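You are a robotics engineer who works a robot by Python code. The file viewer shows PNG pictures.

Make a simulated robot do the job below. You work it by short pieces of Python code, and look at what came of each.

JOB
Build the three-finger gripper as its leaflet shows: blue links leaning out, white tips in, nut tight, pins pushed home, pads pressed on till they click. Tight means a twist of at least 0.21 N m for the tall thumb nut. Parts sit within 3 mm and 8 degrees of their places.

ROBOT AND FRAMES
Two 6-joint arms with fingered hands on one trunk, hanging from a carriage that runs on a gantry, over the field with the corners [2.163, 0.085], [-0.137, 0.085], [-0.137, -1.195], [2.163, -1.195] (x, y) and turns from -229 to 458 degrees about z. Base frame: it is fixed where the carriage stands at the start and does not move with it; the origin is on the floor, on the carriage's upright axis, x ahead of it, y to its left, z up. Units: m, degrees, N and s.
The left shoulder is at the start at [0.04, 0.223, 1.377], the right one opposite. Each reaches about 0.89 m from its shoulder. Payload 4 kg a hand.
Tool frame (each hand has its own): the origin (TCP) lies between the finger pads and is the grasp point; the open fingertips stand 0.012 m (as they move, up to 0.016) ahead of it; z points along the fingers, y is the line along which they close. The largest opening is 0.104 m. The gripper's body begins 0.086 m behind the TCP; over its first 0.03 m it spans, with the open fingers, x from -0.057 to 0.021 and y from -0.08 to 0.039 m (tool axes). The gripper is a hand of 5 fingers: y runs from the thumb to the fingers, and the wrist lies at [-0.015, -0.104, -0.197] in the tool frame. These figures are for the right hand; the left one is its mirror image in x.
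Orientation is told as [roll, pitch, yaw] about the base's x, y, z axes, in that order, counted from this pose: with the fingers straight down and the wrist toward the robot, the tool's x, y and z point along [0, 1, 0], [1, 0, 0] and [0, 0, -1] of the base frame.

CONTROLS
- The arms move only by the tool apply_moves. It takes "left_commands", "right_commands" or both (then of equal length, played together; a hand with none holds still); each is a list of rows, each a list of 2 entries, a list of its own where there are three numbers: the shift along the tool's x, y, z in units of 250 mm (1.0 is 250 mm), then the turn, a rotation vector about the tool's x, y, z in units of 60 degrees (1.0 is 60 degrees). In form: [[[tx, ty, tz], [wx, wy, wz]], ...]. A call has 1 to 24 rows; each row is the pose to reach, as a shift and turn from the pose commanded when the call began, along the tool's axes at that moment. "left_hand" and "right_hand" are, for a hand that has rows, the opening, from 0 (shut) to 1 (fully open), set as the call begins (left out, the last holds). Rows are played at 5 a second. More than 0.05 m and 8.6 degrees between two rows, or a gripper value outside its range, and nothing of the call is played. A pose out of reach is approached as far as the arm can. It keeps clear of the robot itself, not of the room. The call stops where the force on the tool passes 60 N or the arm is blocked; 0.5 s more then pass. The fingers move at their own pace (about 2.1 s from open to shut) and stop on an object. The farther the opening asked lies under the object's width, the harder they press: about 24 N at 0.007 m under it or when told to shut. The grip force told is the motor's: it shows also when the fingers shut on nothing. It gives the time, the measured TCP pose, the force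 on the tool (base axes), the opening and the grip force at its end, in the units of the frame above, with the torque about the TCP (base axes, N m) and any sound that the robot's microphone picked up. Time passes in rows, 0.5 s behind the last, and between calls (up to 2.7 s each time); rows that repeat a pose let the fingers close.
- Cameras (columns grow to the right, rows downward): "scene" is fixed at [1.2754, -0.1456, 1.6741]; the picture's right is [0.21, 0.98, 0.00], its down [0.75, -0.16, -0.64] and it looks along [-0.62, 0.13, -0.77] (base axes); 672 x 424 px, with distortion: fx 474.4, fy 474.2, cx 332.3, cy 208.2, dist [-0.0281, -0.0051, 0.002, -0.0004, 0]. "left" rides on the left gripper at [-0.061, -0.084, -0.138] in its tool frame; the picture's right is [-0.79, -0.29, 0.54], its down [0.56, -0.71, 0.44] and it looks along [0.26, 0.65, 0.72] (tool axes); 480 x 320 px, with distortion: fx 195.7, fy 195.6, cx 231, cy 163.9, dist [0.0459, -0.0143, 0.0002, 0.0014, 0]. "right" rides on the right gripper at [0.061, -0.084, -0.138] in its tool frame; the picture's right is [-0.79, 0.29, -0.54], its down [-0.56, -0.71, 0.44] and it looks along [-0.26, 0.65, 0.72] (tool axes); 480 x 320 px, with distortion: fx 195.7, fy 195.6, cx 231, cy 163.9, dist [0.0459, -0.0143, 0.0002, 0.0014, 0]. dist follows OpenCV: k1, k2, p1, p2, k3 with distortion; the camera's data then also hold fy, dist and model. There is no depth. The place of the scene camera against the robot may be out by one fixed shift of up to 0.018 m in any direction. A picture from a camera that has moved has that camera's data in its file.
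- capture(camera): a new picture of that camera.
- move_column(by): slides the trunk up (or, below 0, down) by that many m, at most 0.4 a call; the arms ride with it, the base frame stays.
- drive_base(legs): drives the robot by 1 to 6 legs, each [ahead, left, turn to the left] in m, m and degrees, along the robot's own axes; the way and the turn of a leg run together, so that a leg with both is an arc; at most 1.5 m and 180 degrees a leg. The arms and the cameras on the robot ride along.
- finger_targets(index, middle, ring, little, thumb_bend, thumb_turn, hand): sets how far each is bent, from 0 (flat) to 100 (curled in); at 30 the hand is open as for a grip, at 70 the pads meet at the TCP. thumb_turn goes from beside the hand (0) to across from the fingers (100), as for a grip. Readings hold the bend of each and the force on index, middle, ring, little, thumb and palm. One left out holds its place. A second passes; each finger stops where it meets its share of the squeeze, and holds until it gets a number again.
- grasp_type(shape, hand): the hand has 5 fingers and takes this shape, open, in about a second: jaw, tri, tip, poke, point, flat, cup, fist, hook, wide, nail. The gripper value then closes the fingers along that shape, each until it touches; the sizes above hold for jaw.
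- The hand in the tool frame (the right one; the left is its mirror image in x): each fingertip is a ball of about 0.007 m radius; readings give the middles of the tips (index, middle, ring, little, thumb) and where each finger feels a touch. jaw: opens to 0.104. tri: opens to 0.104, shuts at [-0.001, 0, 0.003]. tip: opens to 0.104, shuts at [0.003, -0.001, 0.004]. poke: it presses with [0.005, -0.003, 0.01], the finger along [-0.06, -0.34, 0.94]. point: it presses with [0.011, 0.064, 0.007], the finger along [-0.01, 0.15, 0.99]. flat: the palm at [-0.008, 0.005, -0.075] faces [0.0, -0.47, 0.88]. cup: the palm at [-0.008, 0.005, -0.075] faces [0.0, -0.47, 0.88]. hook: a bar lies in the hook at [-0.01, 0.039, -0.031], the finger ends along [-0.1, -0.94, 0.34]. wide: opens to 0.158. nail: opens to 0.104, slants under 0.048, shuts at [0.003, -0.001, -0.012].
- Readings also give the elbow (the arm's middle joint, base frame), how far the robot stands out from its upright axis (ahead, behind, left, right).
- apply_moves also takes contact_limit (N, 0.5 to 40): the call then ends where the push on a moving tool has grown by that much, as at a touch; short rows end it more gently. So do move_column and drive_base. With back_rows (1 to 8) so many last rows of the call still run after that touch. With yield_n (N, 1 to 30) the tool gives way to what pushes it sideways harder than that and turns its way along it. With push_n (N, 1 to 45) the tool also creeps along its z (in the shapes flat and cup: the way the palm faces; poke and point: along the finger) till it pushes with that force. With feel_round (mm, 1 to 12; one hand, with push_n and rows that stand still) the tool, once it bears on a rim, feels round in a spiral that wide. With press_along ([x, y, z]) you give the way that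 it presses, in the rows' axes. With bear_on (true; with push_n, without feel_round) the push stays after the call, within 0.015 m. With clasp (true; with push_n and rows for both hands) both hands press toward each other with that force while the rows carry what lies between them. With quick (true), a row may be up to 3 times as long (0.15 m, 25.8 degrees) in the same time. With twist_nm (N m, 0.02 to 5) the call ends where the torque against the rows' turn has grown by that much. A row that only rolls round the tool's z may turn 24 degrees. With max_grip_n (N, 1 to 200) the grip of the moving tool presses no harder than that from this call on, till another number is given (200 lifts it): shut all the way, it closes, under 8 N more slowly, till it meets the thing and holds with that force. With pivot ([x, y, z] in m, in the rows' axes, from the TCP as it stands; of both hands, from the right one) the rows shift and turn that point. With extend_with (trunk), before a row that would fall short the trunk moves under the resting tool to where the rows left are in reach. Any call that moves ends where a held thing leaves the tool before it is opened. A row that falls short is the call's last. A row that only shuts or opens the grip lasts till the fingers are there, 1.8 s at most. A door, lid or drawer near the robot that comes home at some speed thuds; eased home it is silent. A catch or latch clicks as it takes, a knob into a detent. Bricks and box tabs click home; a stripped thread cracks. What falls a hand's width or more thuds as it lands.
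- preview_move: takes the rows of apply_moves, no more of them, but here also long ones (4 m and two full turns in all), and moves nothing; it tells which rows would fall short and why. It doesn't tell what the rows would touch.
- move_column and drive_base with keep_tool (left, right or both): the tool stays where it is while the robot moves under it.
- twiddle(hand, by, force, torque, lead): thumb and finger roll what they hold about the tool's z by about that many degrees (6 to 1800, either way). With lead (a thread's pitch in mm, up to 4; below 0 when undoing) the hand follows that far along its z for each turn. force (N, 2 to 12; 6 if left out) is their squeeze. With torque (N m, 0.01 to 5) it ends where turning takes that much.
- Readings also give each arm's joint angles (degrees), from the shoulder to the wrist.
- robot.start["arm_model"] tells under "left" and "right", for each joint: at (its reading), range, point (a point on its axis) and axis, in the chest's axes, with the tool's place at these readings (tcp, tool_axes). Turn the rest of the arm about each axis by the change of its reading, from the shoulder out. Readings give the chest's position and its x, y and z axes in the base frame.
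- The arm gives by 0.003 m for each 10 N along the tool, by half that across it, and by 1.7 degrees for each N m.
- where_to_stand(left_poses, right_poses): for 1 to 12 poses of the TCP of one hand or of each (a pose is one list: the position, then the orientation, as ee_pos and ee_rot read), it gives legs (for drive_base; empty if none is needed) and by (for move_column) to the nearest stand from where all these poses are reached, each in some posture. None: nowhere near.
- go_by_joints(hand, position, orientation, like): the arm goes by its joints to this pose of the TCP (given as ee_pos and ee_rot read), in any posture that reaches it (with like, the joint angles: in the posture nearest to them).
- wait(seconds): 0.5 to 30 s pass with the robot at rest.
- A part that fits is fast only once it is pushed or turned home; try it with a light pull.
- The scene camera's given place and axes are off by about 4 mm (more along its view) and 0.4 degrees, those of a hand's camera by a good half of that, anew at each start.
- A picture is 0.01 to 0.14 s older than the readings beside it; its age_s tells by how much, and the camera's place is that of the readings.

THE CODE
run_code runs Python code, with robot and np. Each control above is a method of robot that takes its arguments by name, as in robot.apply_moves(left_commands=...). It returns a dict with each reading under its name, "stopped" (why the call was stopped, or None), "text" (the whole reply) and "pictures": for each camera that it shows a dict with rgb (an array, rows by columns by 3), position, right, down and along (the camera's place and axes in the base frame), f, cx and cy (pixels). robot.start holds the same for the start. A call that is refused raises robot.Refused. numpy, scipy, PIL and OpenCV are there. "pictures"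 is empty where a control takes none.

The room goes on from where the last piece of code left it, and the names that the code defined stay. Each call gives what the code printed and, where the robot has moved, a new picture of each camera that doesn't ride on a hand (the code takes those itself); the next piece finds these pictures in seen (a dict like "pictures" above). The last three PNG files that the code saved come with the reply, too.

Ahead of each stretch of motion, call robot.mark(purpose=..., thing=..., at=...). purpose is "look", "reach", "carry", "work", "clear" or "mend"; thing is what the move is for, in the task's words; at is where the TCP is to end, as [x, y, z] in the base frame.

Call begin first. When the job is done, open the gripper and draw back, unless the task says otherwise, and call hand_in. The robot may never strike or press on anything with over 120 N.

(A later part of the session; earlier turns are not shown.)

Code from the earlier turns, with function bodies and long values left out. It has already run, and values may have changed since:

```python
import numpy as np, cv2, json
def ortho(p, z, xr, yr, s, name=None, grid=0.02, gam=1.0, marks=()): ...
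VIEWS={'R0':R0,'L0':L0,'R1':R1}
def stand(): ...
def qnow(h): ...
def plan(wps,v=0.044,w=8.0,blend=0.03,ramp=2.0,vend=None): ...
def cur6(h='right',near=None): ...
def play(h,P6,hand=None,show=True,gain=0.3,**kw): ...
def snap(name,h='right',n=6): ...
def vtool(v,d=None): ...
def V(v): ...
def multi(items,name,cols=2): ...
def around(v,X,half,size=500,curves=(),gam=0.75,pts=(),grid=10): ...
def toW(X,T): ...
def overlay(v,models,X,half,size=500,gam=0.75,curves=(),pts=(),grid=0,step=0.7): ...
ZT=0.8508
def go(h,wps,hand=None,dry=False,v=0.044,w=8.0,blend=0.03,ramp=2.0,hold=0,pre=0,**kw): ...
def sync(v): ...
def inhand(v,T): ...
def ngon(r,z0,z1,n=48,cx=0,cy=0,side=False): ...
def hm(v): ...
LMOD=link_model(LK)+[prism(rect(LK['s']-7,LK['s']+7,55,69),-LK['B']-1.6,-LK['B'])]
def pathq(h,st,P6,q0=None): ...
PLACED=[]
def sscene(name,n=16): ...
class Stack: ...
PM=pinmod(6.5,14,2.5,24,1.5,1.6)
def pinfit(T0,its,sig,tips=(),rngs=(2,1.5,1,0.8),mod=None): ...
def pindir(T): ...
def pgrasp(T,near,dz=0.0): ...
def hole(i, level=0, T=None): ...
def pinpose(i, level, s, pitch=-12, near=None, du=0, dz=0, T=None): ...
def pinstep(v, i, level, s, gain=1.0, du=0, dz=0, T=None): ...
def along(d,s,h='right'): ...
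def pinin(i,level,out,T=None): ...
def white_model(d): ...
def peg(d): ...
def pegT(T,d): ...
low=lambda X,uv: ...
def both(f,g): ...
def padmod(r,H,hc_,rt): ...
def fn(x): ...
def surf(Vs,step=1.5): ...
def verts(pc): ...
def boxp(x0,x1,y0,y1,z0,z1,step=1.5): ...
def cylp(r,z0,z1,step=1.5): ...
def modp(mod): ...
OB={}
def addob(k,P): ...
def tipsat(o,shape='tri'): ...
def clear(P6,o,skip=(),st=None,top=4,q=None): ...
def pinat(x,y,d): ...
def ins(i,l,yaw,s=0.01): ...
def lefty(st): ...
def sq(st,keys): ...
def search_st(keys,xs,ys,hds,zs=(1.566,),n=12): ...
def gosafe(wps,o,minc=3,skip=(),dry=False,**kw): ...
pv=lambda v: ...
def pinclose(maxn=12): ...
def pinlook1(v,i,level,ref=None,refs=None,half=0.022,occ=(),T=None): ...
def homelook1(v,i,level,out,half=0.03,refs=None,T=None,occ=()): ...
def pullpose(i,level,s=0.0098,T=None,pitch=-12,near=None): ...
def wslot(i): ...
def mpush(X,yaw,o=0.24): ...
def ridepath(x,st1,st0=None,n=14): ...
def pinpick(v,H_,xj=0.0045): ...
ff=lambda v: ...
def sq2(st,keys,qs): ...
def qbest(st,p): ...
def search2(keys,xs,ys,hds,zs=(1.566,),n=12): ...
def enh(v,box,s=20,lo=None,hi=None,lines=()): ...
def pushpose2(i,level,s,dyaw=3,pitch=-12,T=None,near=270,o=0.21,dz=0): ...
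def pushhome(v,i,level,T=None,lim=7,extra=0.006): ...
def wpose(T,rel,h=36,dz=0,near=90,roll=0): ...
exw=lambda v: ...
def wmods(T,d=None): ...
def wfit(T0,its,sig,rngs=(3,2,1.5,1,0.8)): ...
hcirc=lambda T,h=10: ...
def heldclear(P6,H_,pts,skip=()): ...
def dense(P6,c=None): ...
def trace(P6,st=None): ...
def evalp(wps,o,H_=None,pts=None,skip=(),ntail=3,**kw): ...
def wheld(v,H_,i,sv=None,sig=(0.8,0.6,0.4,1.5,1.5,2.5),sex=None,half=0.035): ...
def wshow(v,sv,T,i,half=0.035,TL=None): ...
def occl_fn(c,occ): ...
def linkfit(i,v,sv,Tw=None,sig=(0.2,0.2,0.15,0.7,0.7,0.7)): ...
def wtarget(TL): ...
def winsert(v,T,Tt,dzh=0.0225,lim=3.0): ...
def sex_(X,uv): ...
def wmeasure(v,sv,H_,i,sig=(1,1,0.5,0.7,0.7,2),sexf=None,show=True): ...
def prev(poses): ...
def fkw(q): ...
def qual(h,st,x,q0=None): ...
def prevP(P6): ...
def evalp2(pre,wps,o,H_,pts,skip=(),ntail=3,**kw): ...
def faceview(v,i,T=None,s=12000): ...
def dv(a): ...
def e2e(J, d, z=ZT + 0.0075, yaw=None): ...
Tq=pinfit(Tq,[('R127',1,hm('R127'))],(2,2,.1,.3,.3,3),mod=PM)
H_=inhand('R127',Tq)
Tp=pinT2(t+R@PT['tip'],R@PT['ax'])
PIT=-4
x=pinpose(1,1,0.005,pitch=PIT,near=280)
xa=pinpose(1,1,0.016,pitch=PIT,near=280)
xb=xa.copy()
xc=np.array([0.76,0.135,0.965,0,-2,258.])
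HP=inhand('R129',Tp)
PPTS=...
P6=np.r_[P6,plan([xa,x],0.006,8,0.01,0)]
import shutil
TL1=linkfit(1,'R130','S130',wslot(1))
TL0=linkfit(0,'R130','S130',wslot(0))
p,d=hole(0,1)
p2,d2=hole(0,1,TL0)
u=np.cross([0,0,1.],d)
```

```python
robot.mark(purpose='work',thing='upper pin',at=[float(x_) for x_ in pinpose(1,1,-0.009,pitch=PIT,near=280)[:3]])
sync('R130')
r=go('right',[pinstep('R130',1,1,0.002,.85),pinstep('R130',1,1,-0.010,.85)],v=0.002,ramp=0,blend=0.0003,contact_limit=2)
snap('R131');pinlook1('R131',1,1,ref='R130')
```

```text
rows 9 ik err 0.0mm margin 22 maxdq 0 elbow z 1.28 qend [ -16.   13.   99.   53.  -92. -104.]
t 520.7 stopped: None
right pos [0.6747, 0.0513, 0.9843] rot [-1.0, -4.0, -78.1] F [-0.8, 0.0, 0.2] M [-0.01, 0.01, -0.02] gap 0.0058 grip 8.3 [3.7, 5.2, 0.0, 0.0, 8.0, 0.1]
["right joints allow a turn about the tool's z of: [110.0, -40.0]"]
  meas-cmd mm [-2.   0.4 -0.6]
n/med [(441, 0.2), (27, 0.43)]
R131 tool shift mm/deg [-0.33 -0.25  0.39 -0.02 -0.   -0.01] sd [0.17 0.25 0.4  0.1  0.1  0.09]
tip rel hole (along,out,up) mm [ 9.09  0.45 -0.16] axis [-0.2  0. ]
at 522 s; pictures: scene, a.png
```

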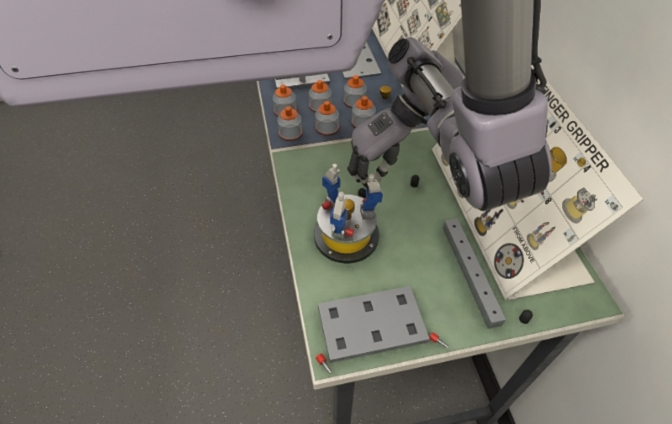

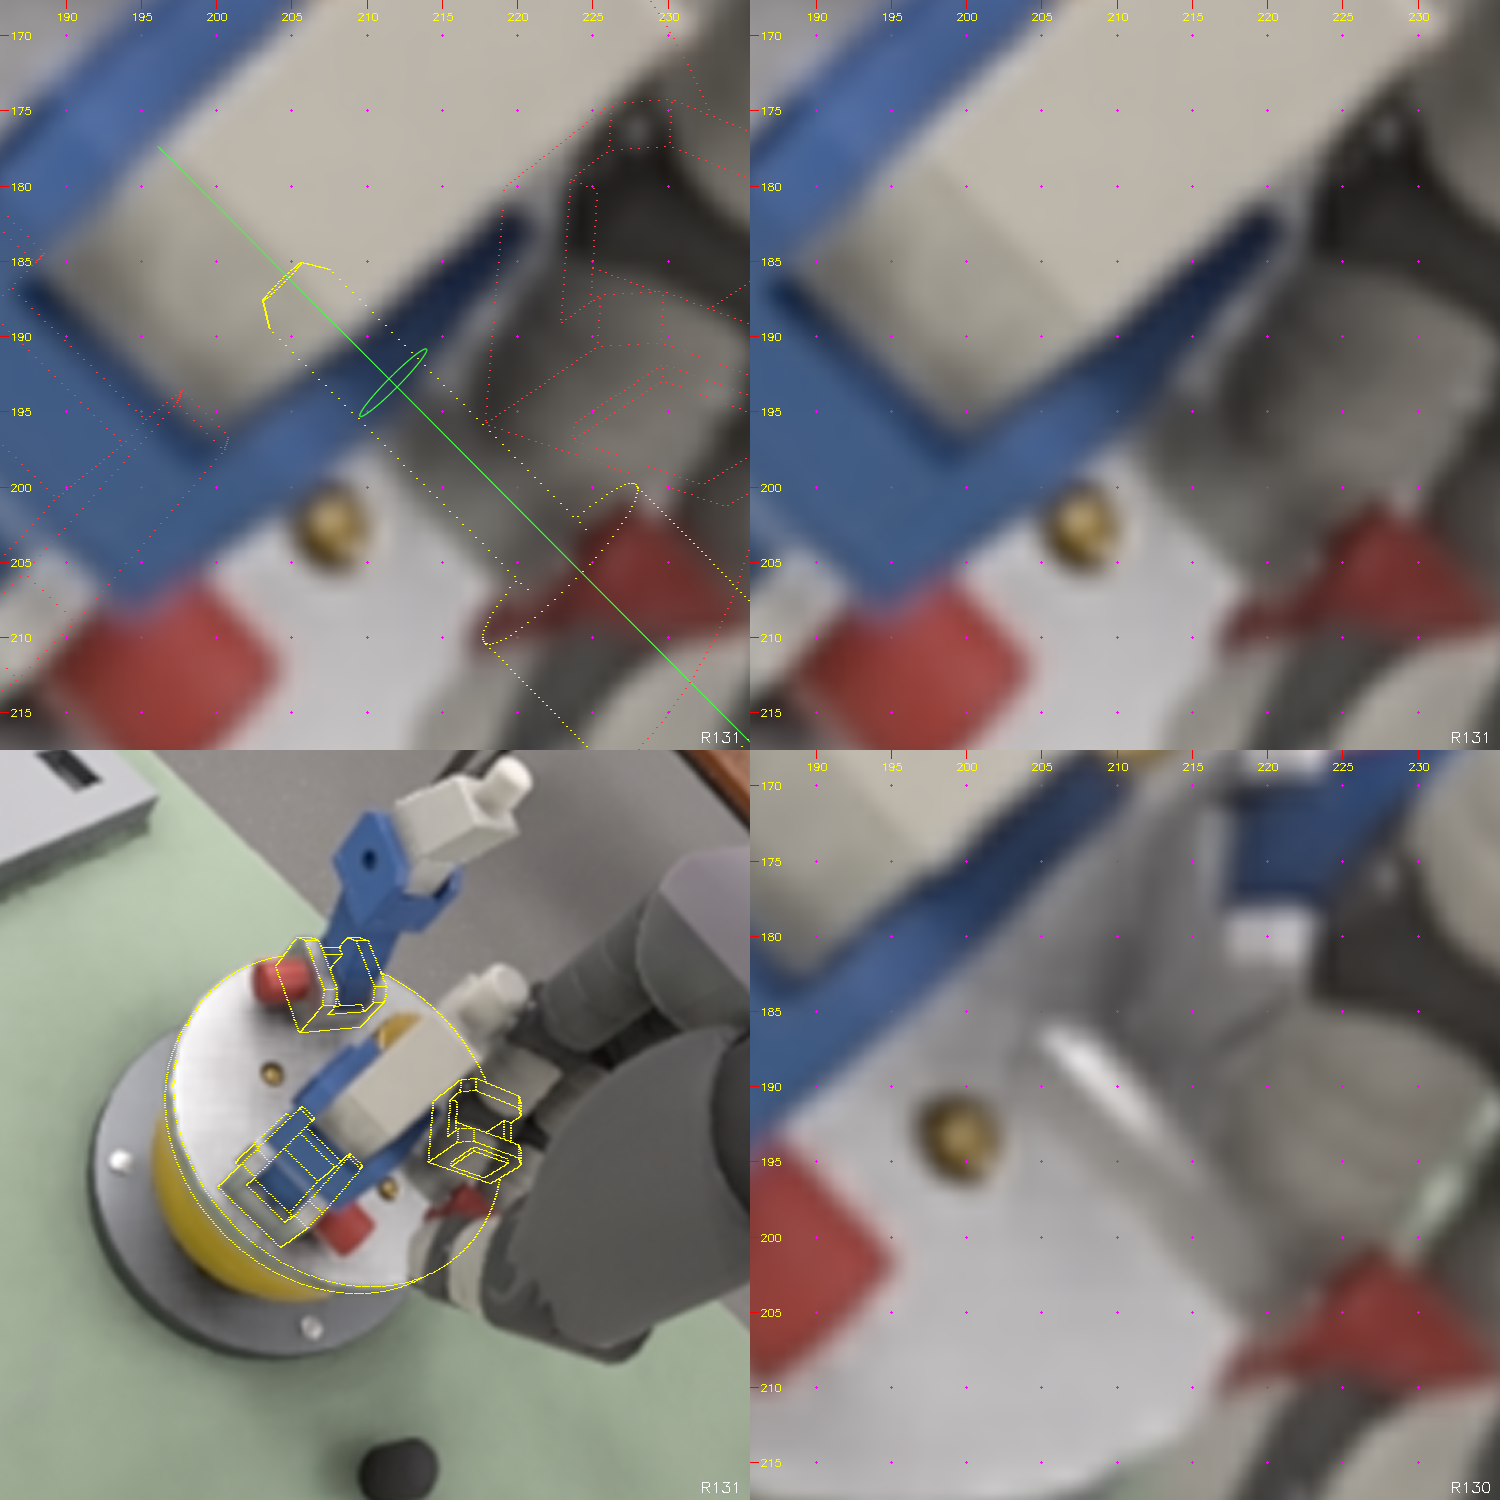

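```python
p,d=hole(1,1);sync('R131')
r=play('right',[along(d,-s) for s in (0.0,0.0015,0.003,0.004)],hand=0.21,gain=0)
snap('R132')
w1=along(d,-0.026);w2=pushpose2(1,1,0.040,near=280,dz=-0.001,pitch=PIT)
print(cur6(near=280),w1,w2)
P6=gosafe([w1,w2],0.21,dry=True,v=0.012,w=4,blend=0.005)
homelook1('R132',1,1,0.015)
```

```text
t 523.6 stopped: None
right pos [0.6714, 0.052, 0.9857] rot [-1.0, -4.0, -78.0] F [-0.6, -0.3, 0.0] M [-0.01, 0.0, -0.01] gap 0.022 grip 0.0 [0.1, 0.0, 0.0, 0.1, 0.0, 0.1]
["right joints allow a turn about the tool's z of: [110.0, -40.0]"]
  meas-cmd mm [-0.4  0.6  0.9]
[ 6.71821657e-01  5.14309014e-02  9.84781116e-01 -1.01651145e+00
 -3.86888556e+00  2.82140138e+02] [ 6.45848283e-01  5.26072662e-02  9.84781116e-01 -1.01651145e+00
 -3.86888556e+00  2.82140138e+02] [ 6.45969236e-01  7.02091402e-02  9.81444963e-01  0.00000000e+00
 -4.00000000e+00  2.70406779e+02]
clear [('link1', 6.5, 'index', 0), ('wslot1', 6.5, 'index', 0), ('wslot2', 10.2, 'middle', 0), ('link2', 21.4, 'middle', 0)]
rows 7 ik err 0.0mm margin 22 maxdq 3 elbow z 1.27 qend [-13.  17.  96.  58. -85. -96.]
n/med [(455, 0.19), (32, 0.31)]
R132 tool shift mm/deg [-0.19 -0.2   0.2  -0.02 -0.   -0.02] sd [0.17 0.25 0.38 0.1  0.1  0.09]
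index rel hole [ -9.6 -15.8   1.5]
at 524 s; pictures: scene, a.png
```

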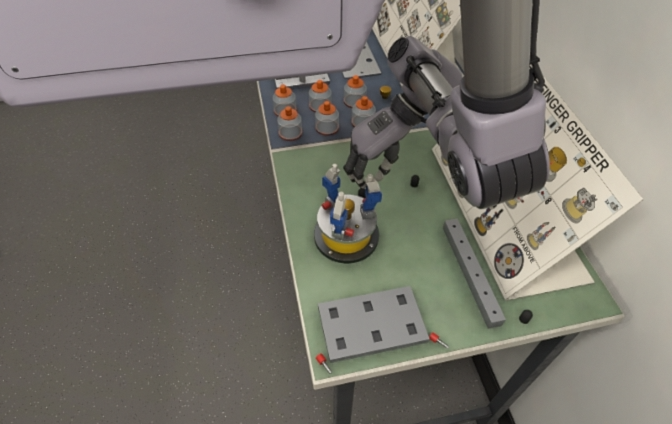

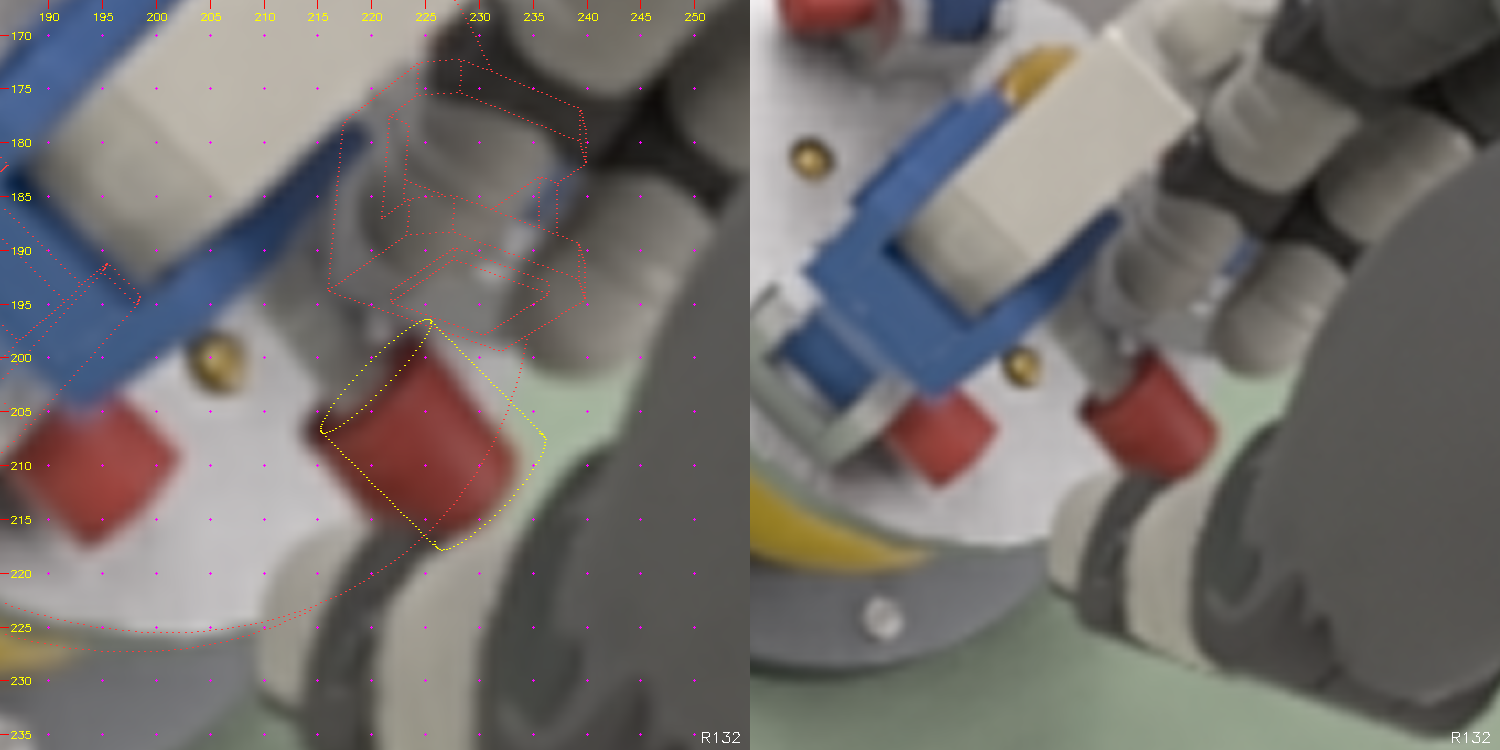

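```python
w1=along(d,-0.029);w2=pushpose2(1,1,0.040,near=280,dz=-0.002,pitch=PIT)
r=gosafe([w1,w2],0.21,v=0.012,w=4,blend=0.004)
snap('R133');homelook1('R133',1,1,0.015)
```

```text
clear [('link1', 6.7, 'index', 0), ('wslot1', 6.7, 'index', 0), ('wslot2', 10.2, 'middle', 0), ('link2', 21.5, 'middle', 0)]
rows 7 ik err 0.0mm margin 22 maxdq 3 elbow z 1.27 qend [-13.  17.  96.  58. -84. -96.]
t 525.5 stopped: None
right pos [0.6459, 0.0702, 0.981] rot [0.2, -4.3, -89.9] F [-0.8, -1.0, -0.2] M [0.01, -0.03, 0.01] gap 0.022 grip 0.0 [0.1, 0.0, 0.1, 0.1, 0.0, 0.1]
["right joints allow a turn about the tool's z of: [120.0, -50.0]"]
  meas-cmd mm [-0.1 -0.   0.6]
n/med [(615, 0.21), (32, 0.32)]
R133 tool shift mm/deg [-0.66  0.02  0.3  -0.01  0.01 -0.03] sd [0.17 0.26 0.37 0.09 0.09 0.09]
index rel hole [-40.2  -0.9  -2.7]
at 525 s; pictures: scene, a.png
```

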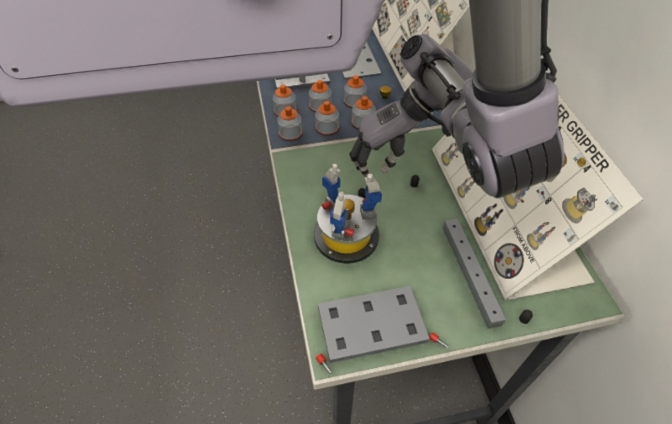

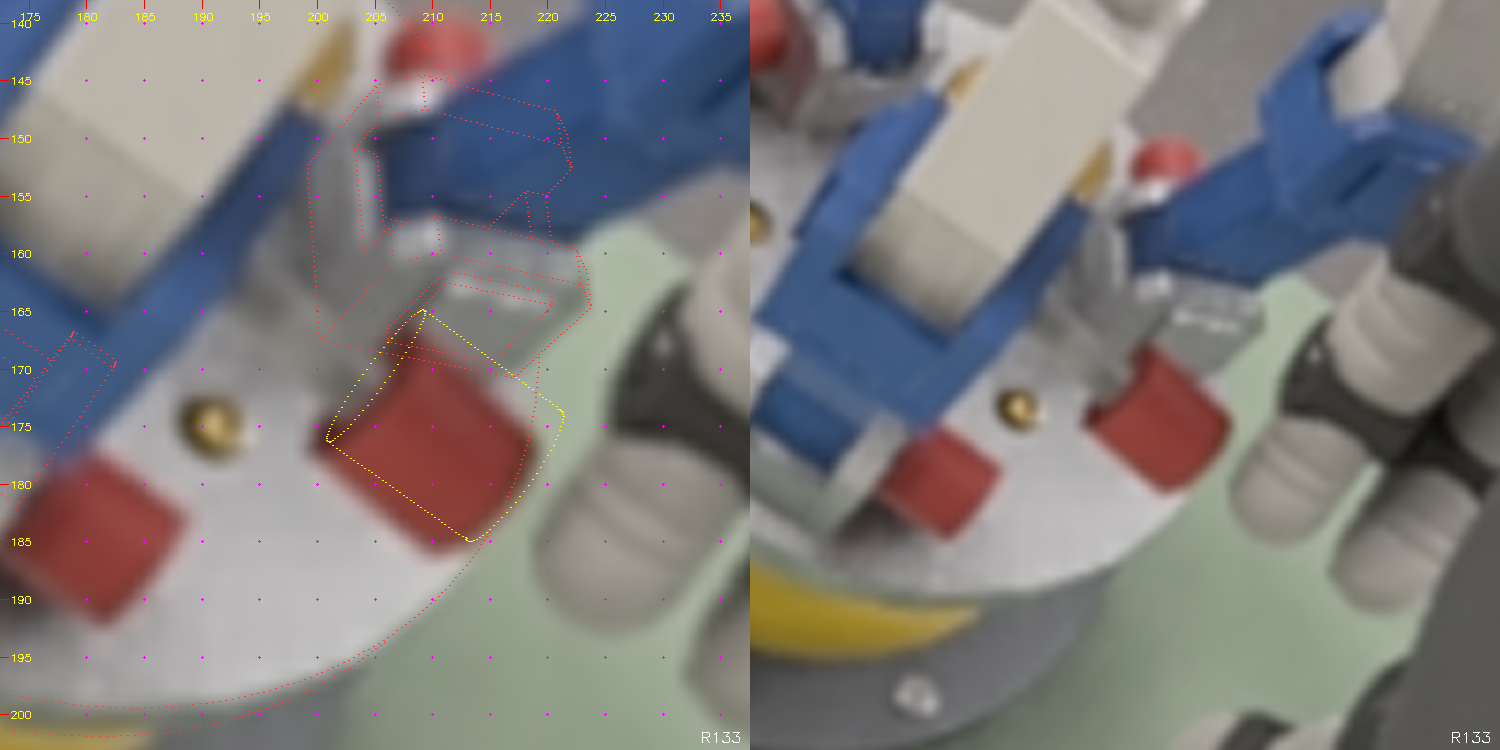

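```python
def pushhome2(v,i,level,T=None,lim=8,extra=0.008,dz0=-0.002):
    sync(v);t,R=vtool(v);p,d=hole(i,level,T);e=p-(t+R@VIEWS[v]['tips'][0]);al=e@d;lat=e-d*al;print('lateral fix',(lat*1e3).round(1),'al',al)
    assert np.linalg.norm(lat)<0.006
    w1=along(d,0.004);w1[:3]+=lat*0.9+[0,0,dz0];w2=along(d,al-0.024);w2[:3]+=lat*0.9+[0,0,0.0003];w3=w2.copy();w3[:3]+=d*(0.003+extra)
    return go('right',[w1,w2,w3],v=0.003,ramp=0,blend=0.001,contact_limit=lim)
r=pushhome2('R133',1,1)
snap('R134');sscene('S134');homelook1('R134',1,1,0.0)
```

```text
lateral fix [0.  0.9 2.7] al 0.04024335051663435
rows 10 ik err 0.0mm margin 31 maxdq 1 elbow z 1.28 qend [-18.  18. 100.  59. -83. -95.]
t 527.9 stopped: None
right pos [0.6705, 0.0679, 0.9837] rot [-0.3, -4.2, -90.1] F [-6.7, 1.0, 0.0] M [0.02, -0.01, -0.15] gap 0.0219 grip 0.0 [6.8, 0.0, 0.1, 0.0, 0.0, 0.1]
["right joints allow a turn about the tool's z of: [120.0, -50.0]"]
  meas-cmd mm [-2.4 -1.4  0.4]
n/med [(422, 0.38), (12, 0.47)]
R134 tool shift mm/deg [-0.62  0.41 -0.11  0.01  0.02 -0.04] sd [0.24 0.29 0.41 0.09 0.1  0.1 ]
index rel hole [-15.3   0.1   1.7]
at 528 s; pictures: scene, a.png
```

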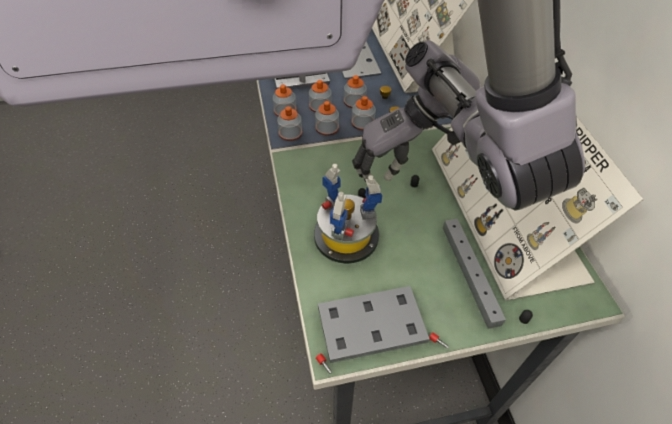

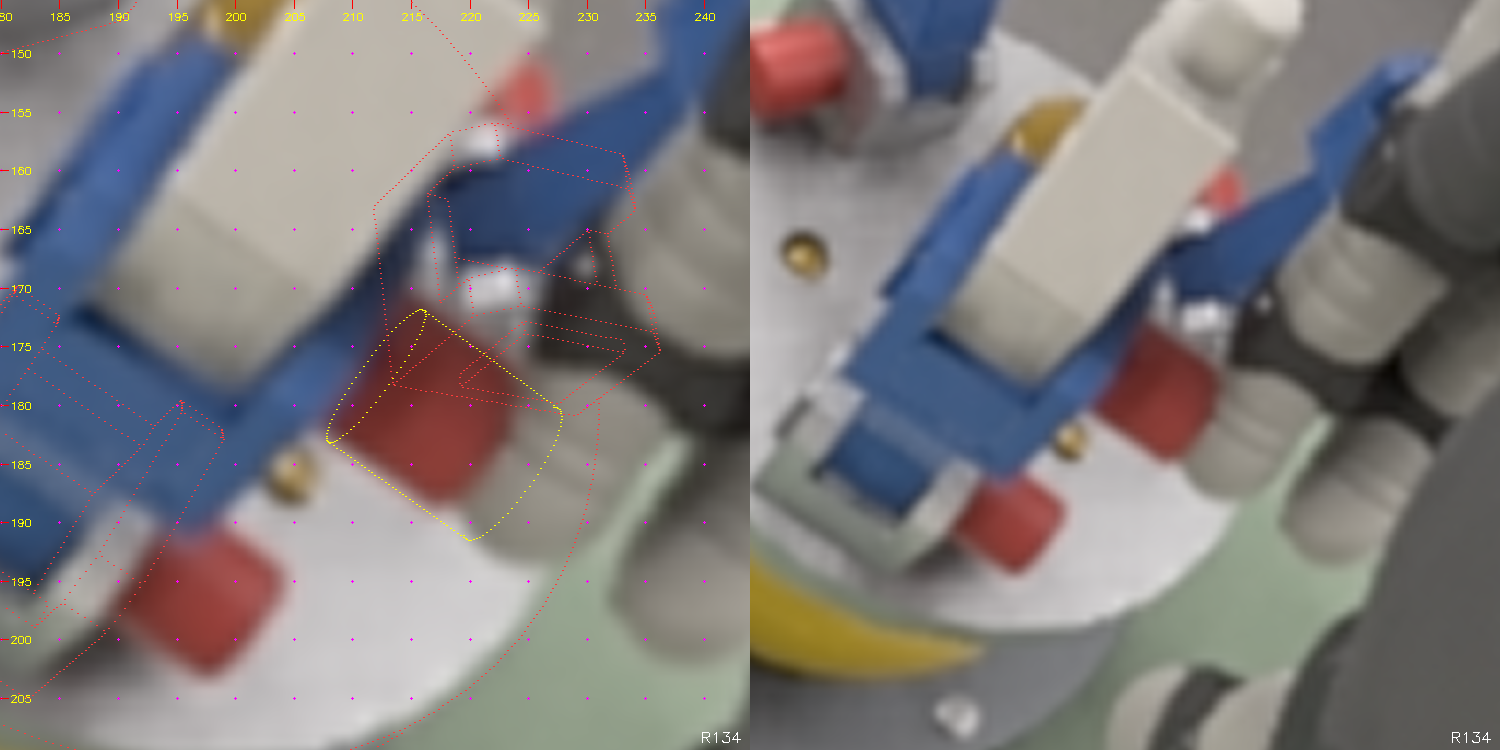

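```python
sync('R134');w1=along(d,-0.014);w2=w1.copy();w2[:3]+=[-0.003,0.035,0.012]
robot.mark(purpose='clear',thing='upper pin',at=[float(x_) for x_ in w2[:3]])
r=gosafe([w1,w2],0.21,v=0.015,blend=0.005,minc=2)
snap('R135');sscene('S135');homelook1('R135',1,1,0.0,half=0.035)
TL1=linkfit(1,'R135','S135',wslot(1))
PINU={1:pinin(1,1,0)}
addob('pinU1',toW(PPTS,PINU[1]));PLACED.append(([ngon(7,-14,0,8)],PINU[1]))
```

```text
clear [('link1', 12.5, 'index', 0), ('wslot1', 13.5, 'index', 0), ('wslot2', 31.4, 'middle', 0), ('link2', 37.9, 'middle', 0)]
rows 5 ik err 0.0mm margin 31 maxdq 2 elbow z 1.29 qend [-15.  23.  97.  64. -83. -95.]
t 529.3 stopped: None
right pos [0.657, 0.105, 0.9946] rot [0.1, -4.3, -89.9] F [-0.1, -0.5, 0.6] M [-0.01, 0.0, 0.02] gap 0.0204 grip 0.0 [0.0, 0.1, 0.0, 0.0, 0.0, 0.0]
["right joints allow a turn about the tool's z of: [150.0, -50.0]"]
  meas-cmd mm [ 3.8  0.4 -0.7]
n/med [(590, 0.23), (32, 0.22)]
R135 tool shift mm/deg [-0.46 -0.1   0.25 -0.02  0.01 -0.02] sd [0.23 0.31 0.39 0.09 0.1  0.09]
index rel hole [-31.1  34.2  13.1]
n/med [(186, 0.17), (175, 0.21)]
fit [-0.    0.02  0.   -0.05 -0.21 -0.16] [0.19 0.19 0.14 0.21 0.19 0.42]
at 529 s; pictures: scene, a.png
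```

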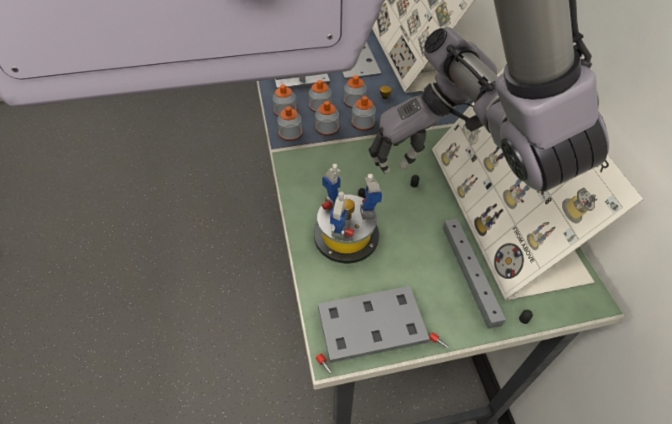

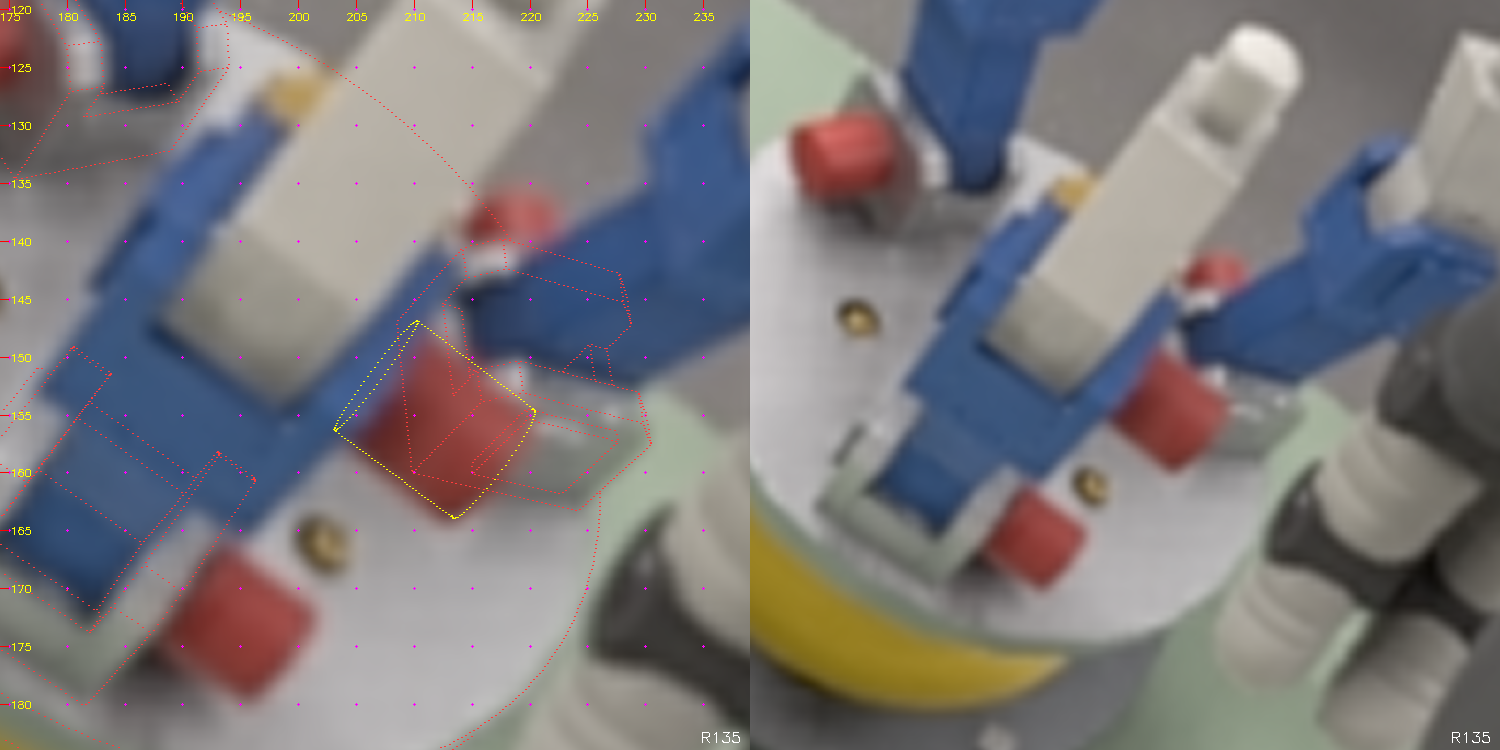

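```python
T3=pinat(963.6,104.3,38.4)
def p3push(T,s,z):
    a=pindir(T)[0];X=T[0]+dv(a)*0.0105+dv(a-90)*s;X[2]=z
    return mpush(X,(a-90)%360)
hov=p3push(T3,0.014,ZT+0.0075+0.016)
robot.mark(purpose='reach',thing='pin',at=[float(x_) for x_ in hov[:3]])
wa=np.array([0.76,0.135,0.985,0,-2,280.]);wb=hov.copy();wb[2]+=0.03;wb[0]-=0.015
P6=gosafe([wa,wb,hov],0.24,dry=True);print(pathq('right',stand(),P6,qnow('right')));ok=prevP(P6)
assert ok
r=gosafe([wa,wb,hov],0.24,hand=0.24)
snap('R136')
T3=pinfit(T3,[('R136',1,hm('R136'))],(2,2,.1,.3,.3,4),mod=PM);print(T3[0]*1e3,pindir(T3))
multi([overlay('R136',[(PM,T3)],T3[0],0.045,750),around('R136',T3[0],0.07,750,grid=0)],'a.png',2)
```

```text
clear [('tray', 14.1, 'middle', 9), ('wslot1', 17.6, 'middle', 0), ('link1', 20.4, 'middle', 0), ('table', 21.6, 'middle', 9)]
rows 10 ik err 0.0mm margin 24 maxdq 8 elbow z 1.30 qend [ -40.   15.   84.   44.  -73. -147.]
(24, 8)
preview: every row is in reach
clear [('tray', 14.1, 'middle', 9), ('wslot1', 17.6, 'middle', 0), ('link1', 20.4, 'middle', 0), ('table', 21.6, 'middle', 9)]
rows 10 ik err 0.0mm margin 24 maxdq 8 elbow z 1.30 qend [ -40.   15.   84.   44.  -73. -147.]
t 531.7 stopped: None
right pos [0.9791, 0.1204, 0.8796] rot [-0.2, -0.3, -51.8] F [-0.1, 0.1, -0.3] M [-0.03, 0.01, 0.01] gap 0.0226 grip 0.1 [0.1, 0.0, 0.1, 0.0, 0.0, 0.1]
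["right joints allow a turn about the tool's z of: [120.0, -30.0]"]
  meas-cmd mm [ 2.9 -1.5  1.3]
n/med [(19, 0.18)]
fit [ 0.12 -1.96  0.    0.   -0.   -0.53] [0.8  0.89 0.1  0.3  0.3  2.43]
[963.7150246  102.34086494 857.30327059] (np.float64(37.86868613445547), np.float64(0.0056786163958862735))
at 532 s; pictures: scene, a.png
```

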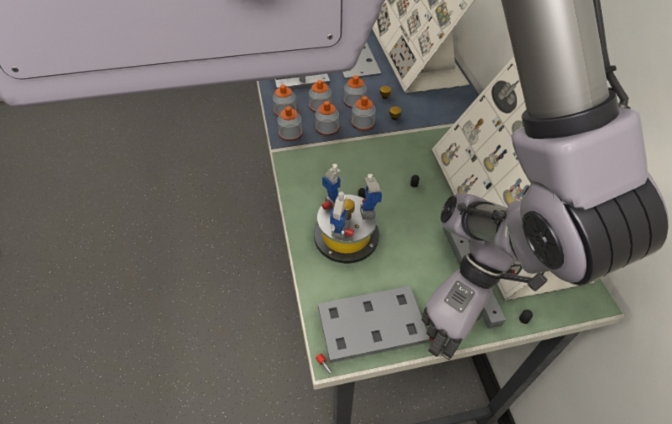

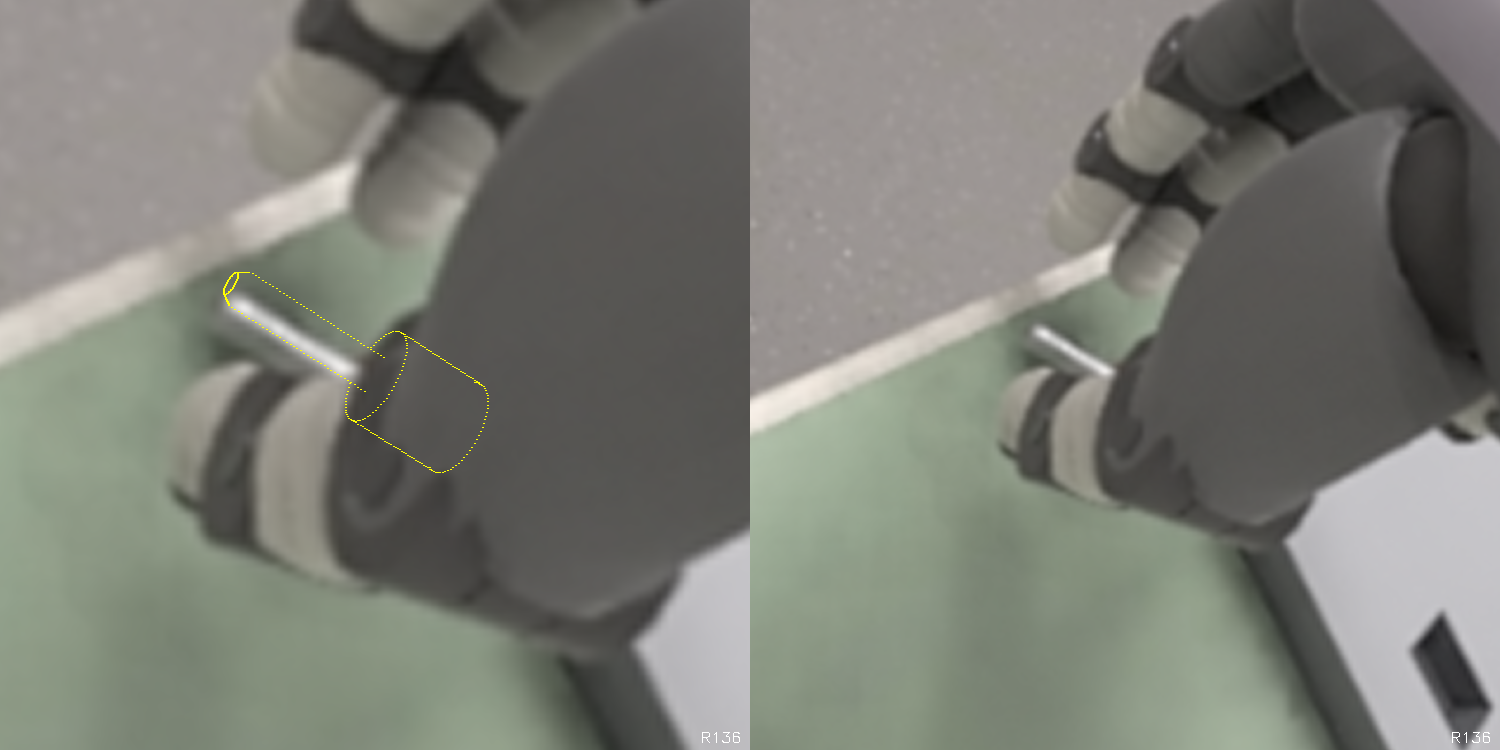

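```python
T3=pinat(963.6,104.5,38.4);sync('R136')
a=p3push(T3,0.0135,ZT+0.0085);b=p3push(T3,0.0095-0.028,ZT+0.0085)
robot.mark(purpose='work',thing='pin',at=[float(x_) for x_ in b[:3]])
r=gosafe([a,b],0.24,v=0.005,ramp=1,blend=0.002,contact_limit=4)
snap('R137');sscene('S137')
T0=pinat(963.6-17.4,104.5+21.9,38.4)
multi([overlay('R137',[(PM,T0)],T0[0],0.045,750),overlay('S137',[(PM,T0)],T0[0],0.045,750)],'a.png',2)
```

```text
clear [('table', 6.6, 'middle', 4), ('tray', 11.3, 'middle', 4), ('rack', 24.0, 'thumb', 10), ('leaflet', 76.5, 'cam', 10)]
rows 11 ik err 0.1mm margin 22 maxdq 1 elbow z 1.32 qend [ -35.   17.   78.   47.  -74. -150.]
t 534.3 stopped: None
right pos [0.9565, 0.1474, 0.8641] rot [-0.1, -0.3, -51.8] F [-0.3, -0.4, 0.1] M [-0.06, 0.01, 0.01] gap 0.0227 grip 0.0 [0.1, 0.1, 0.0, 0.0, 0.0, 0.0]
["right joints allow a turn about the tool's z of: [120.0, -30.0]"]
  meas-cmd mm [ 0.5 -0.2  0.8]
at 534 s; pictures: scene, a.png
```

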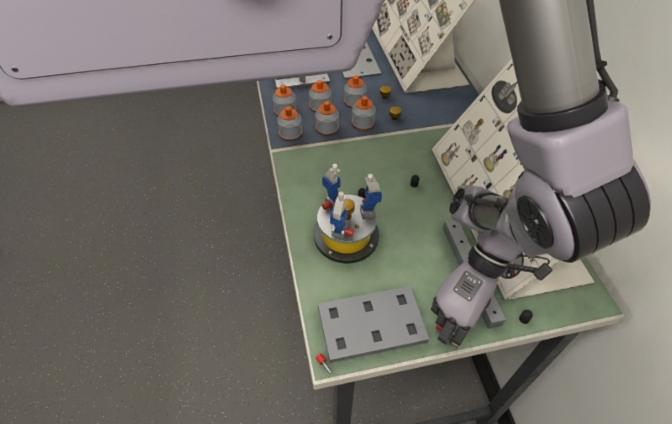

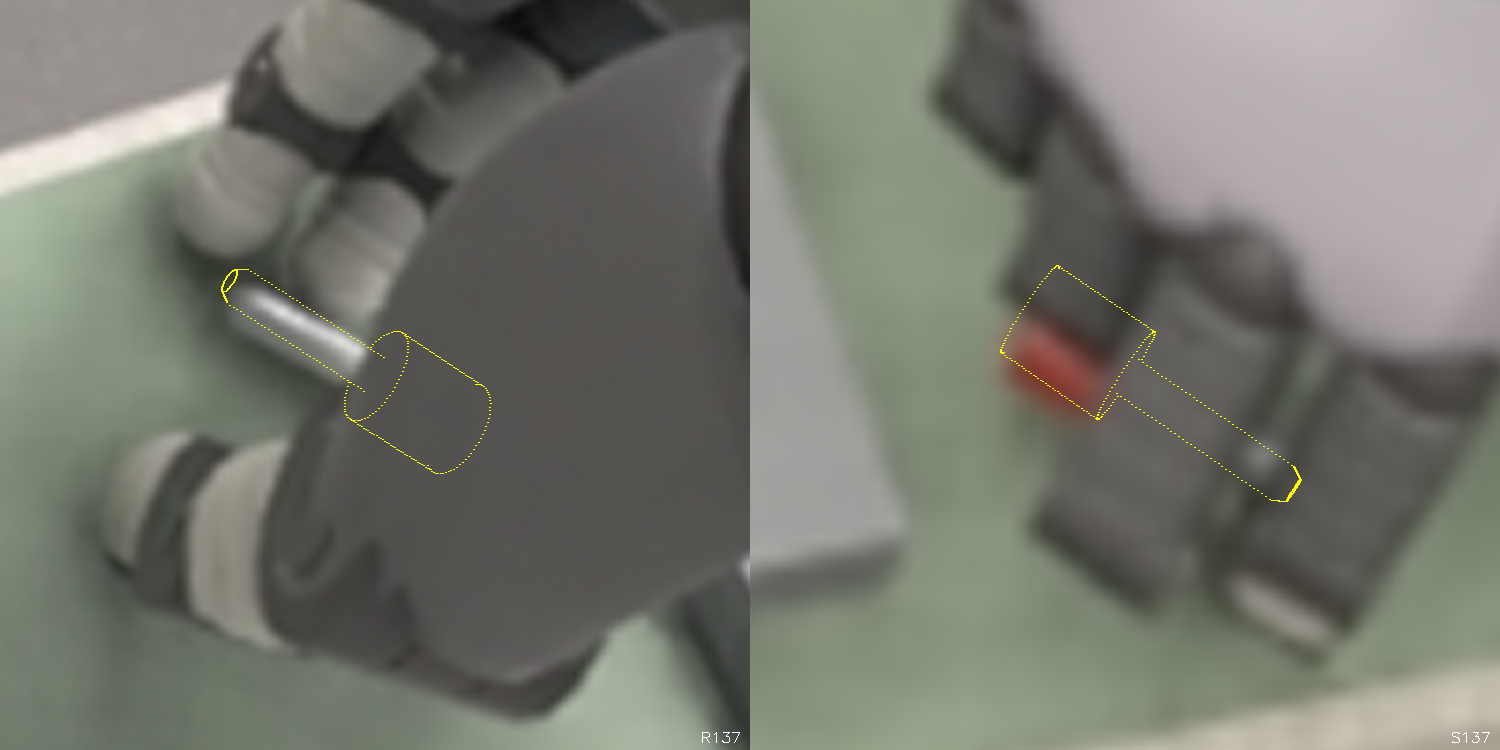

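```python
print(cur6(near=308),stand(),list(VIEWS)[-3:])
T3=pinat(946.0,126.3,38.4);sync('R137')
g=pgrasp(T3,308);g[2]+=0.003
w1=g.copy();w1[:3]+=dv(38.4)*0.021
robot.mark(purpose='reach',thing='pin',at=[float(x_) for x_ in g[:3]])
r=gosafe([w1,g],0.24,v=0.009,ramp=1,blend=0.005,minc=2)
snap('R138')
Tq=pinfit(T3,[('R138',1,hm('R138'))],(2,2,.1,.3,.3,3),mod=PM)
H_=inhand('R138',Tq);print(H_[0]*1e3,H_[1][:,2]);print(np.array(VIEWS['R138']['tips'])[[0,1,4]]*1e3)
multi([overlay('R138',[(PM,Tq)],Tq[0],0.04,750),around('R138',Tq[0],0.04,750,grid=0)],'a.png',2)
```

```text
[9.56149340e-01 1.47523479e-01 8.63540000e-01 0.00000000e+00
 0.00000000e+00 3.08400000e+02] (0.9082, -0.1892, np.float64(178.07443131377767), 1.6101) ['R136', 'R137', 'S137']
clear [('tray', -0.3, 'middle', 4), ('table', 7.2, 'middle', 0), ('rack', 28.7, 'thumb', 0), ('leaflet', 81.1, 'cam', 0)]
Traceback (most recent call last):
  File "code225", line 6, in <module>
    r=gosafe([w1,g],0.24,v=0.009,ramp=1,blend=0.005,minc=2)
  File "code102", line 7, in gosafe
    assert cl[0][1]>=minc,'clearance'
           ^^^^^^^^^^^^^^
AssertionError: clearance
at 534 s; pictures: none, as the robot has not moved
```

```python
D=OB['tray'].data;print(D.min(0),D.max(0),len(D))
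multi([ortho(V('R136'),ZT+0.014,(0.88,0.98),(0.06,0.13),7000,grid=0.01),ortho(V('S135'),ZT+0.014,(0.88,0.98),(0.06,0.13),7000,grid=0.01),ortho(V('R127'),ZT+0.014,(0.88,0.98),(0.06,0.13),7000,grid=0.01)],'a.png',3)
```

```text
[ 0.8536786  -0.08920692  0.8508    ] [0.96402825 0.09152934 0.86518254] 35512
at 534 s; pictures: a.png
```

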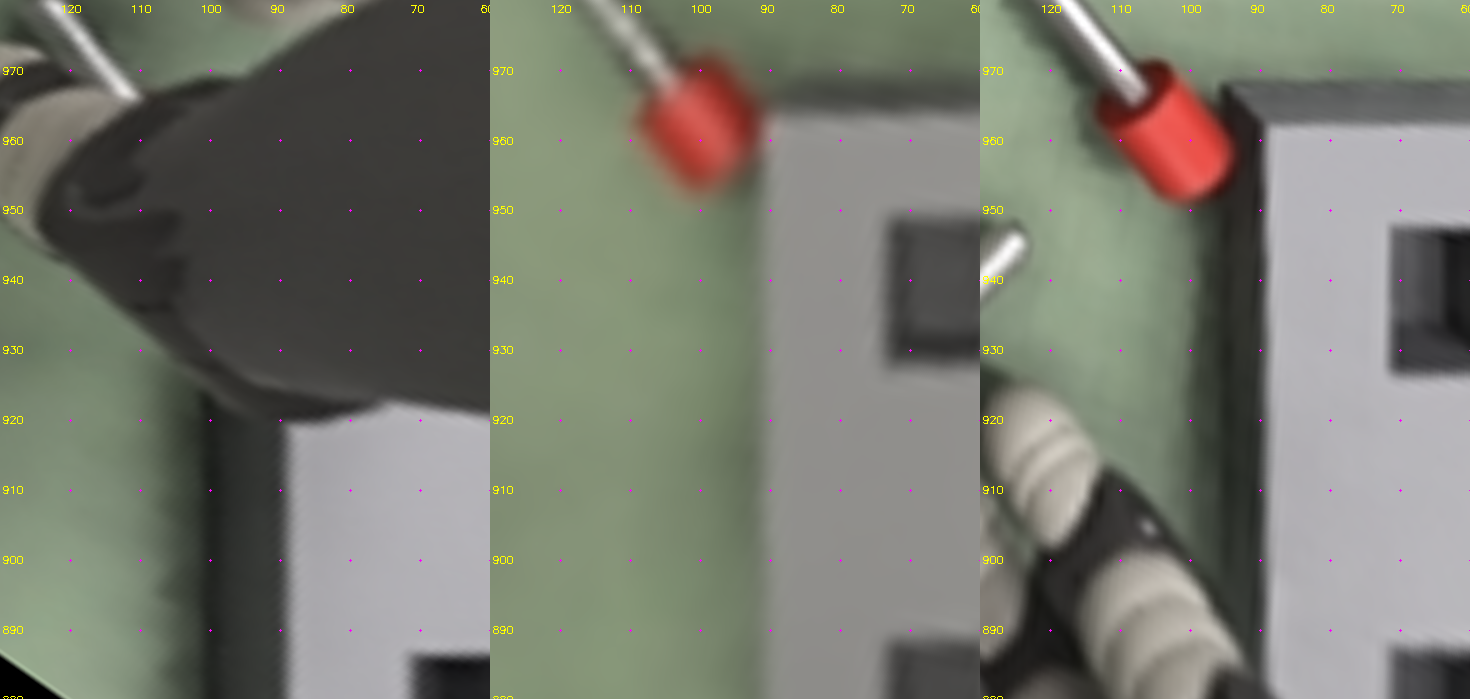

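```python
sync('R137')
r=gosafe([w1,g],0.19,v=0.009,ramp=1,blend=0.005,minc=1,hand=0.19)
snap('R138')
Tq=pinfit(T3,[('R138',1,hm('R138'))],(2,2,.1,.3,.3,3),mod=PM)
H_=inhand('R138',Tq);print(H_[0]*1e3,H_[1][:,2]);print(np.array(VIEWS['R138']['tips'])[[0,1,4]]*1e3)
multi([overlay('R138',[(PM,Tq)],Tq[0],0.04,750),around('R138',Tq[0],0.04,750,grid=0)],'a.png',2)
```

```text
clear [('tray', 0.9, 'middle', 4), ('table', 7.1, 'middle', 0), ('rack', 30.0, 'thumb', 0), ('leaflet', 81.1, 'cam', 0)]
Traceback (most recent call last):
  File "code227", line 2, in <module>
    r=gosafe([w1,g],0.19,v=0.009,ramp=1,blend=0.005,minc=1,hand=0.19)
  File "code102", line 7, in gosafe
    assert cl[0][1]>=minc,'clearance'
           ^^^^^^^^^^^^^^
AssertionError: clearance
at 534 s; pictures: none, as the robot has not moved
```

```python
r=gosafe([w1,g],0.19,v=0.009,ramp=1,blend=0.005,minc=0.5,hand=0.19)
snap('R138')
Tq=pinfit(T3,[('R138',1,hm('R138'))],(2,2,.1,.3,.3,3),mod=PM)
H_=inhand('R138',Tq);print(H_[0]*1e3,H_[1][:,2]);print(np.array(VIEWS['R138']['tips'])[[0,1,4]]*1e3)
multi([overlay('R138',[(PM,Tq)],Tq[0],0.04,750),around('R138',Tq[0],0.04,750,grid=0)],'a.png',2)
```

```text
clear [('tray', 0.9, 'middle', 4), ('table', 7.1, 'middle', 0), ('rack', 30.0, 'thumb', 0), ('leaflet', 81.1, 'cam', 0)]
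rows 5 ik err 0.1mm margin 22 maxdq 1 elbow z 1.32 qend [ -34.   14.   80.   43.  -75. -148.]
t 535.7 stopped: None
right pos [0.9449, 0.1255, 0.8655] rot [0.0, -0.4, -51.8] F [1.7, 2.5, 4.6] M [-0.18, -0.03, 0.04] gap 0.0194 grip 0.1 [0.0, 5.0, 0.0, 0.1, 0.1, 0.0]
["right joints allow a turn about the tool's z of: [120.0, -30.0]"]
  meas-cmd mm [2.2 1.8 0.7]
n/med [(64, 0.19)]
fit [-0.08 -0.71  0.   -0.    0.01  3.48] [0.21 0.23 0.1  0.3  0.3  0.97]
[2.15960187 0.35530334 7.88634786] [ 9.98014943e-01 -6.29733183e-02 -7.31792287e-04]
[[  6.5  16.8   3.1]
 [-10.6  16.3   4.1]
 [ -0.3 -17.7   2.8]]
at 536 s; pictures: scene, a.png
```

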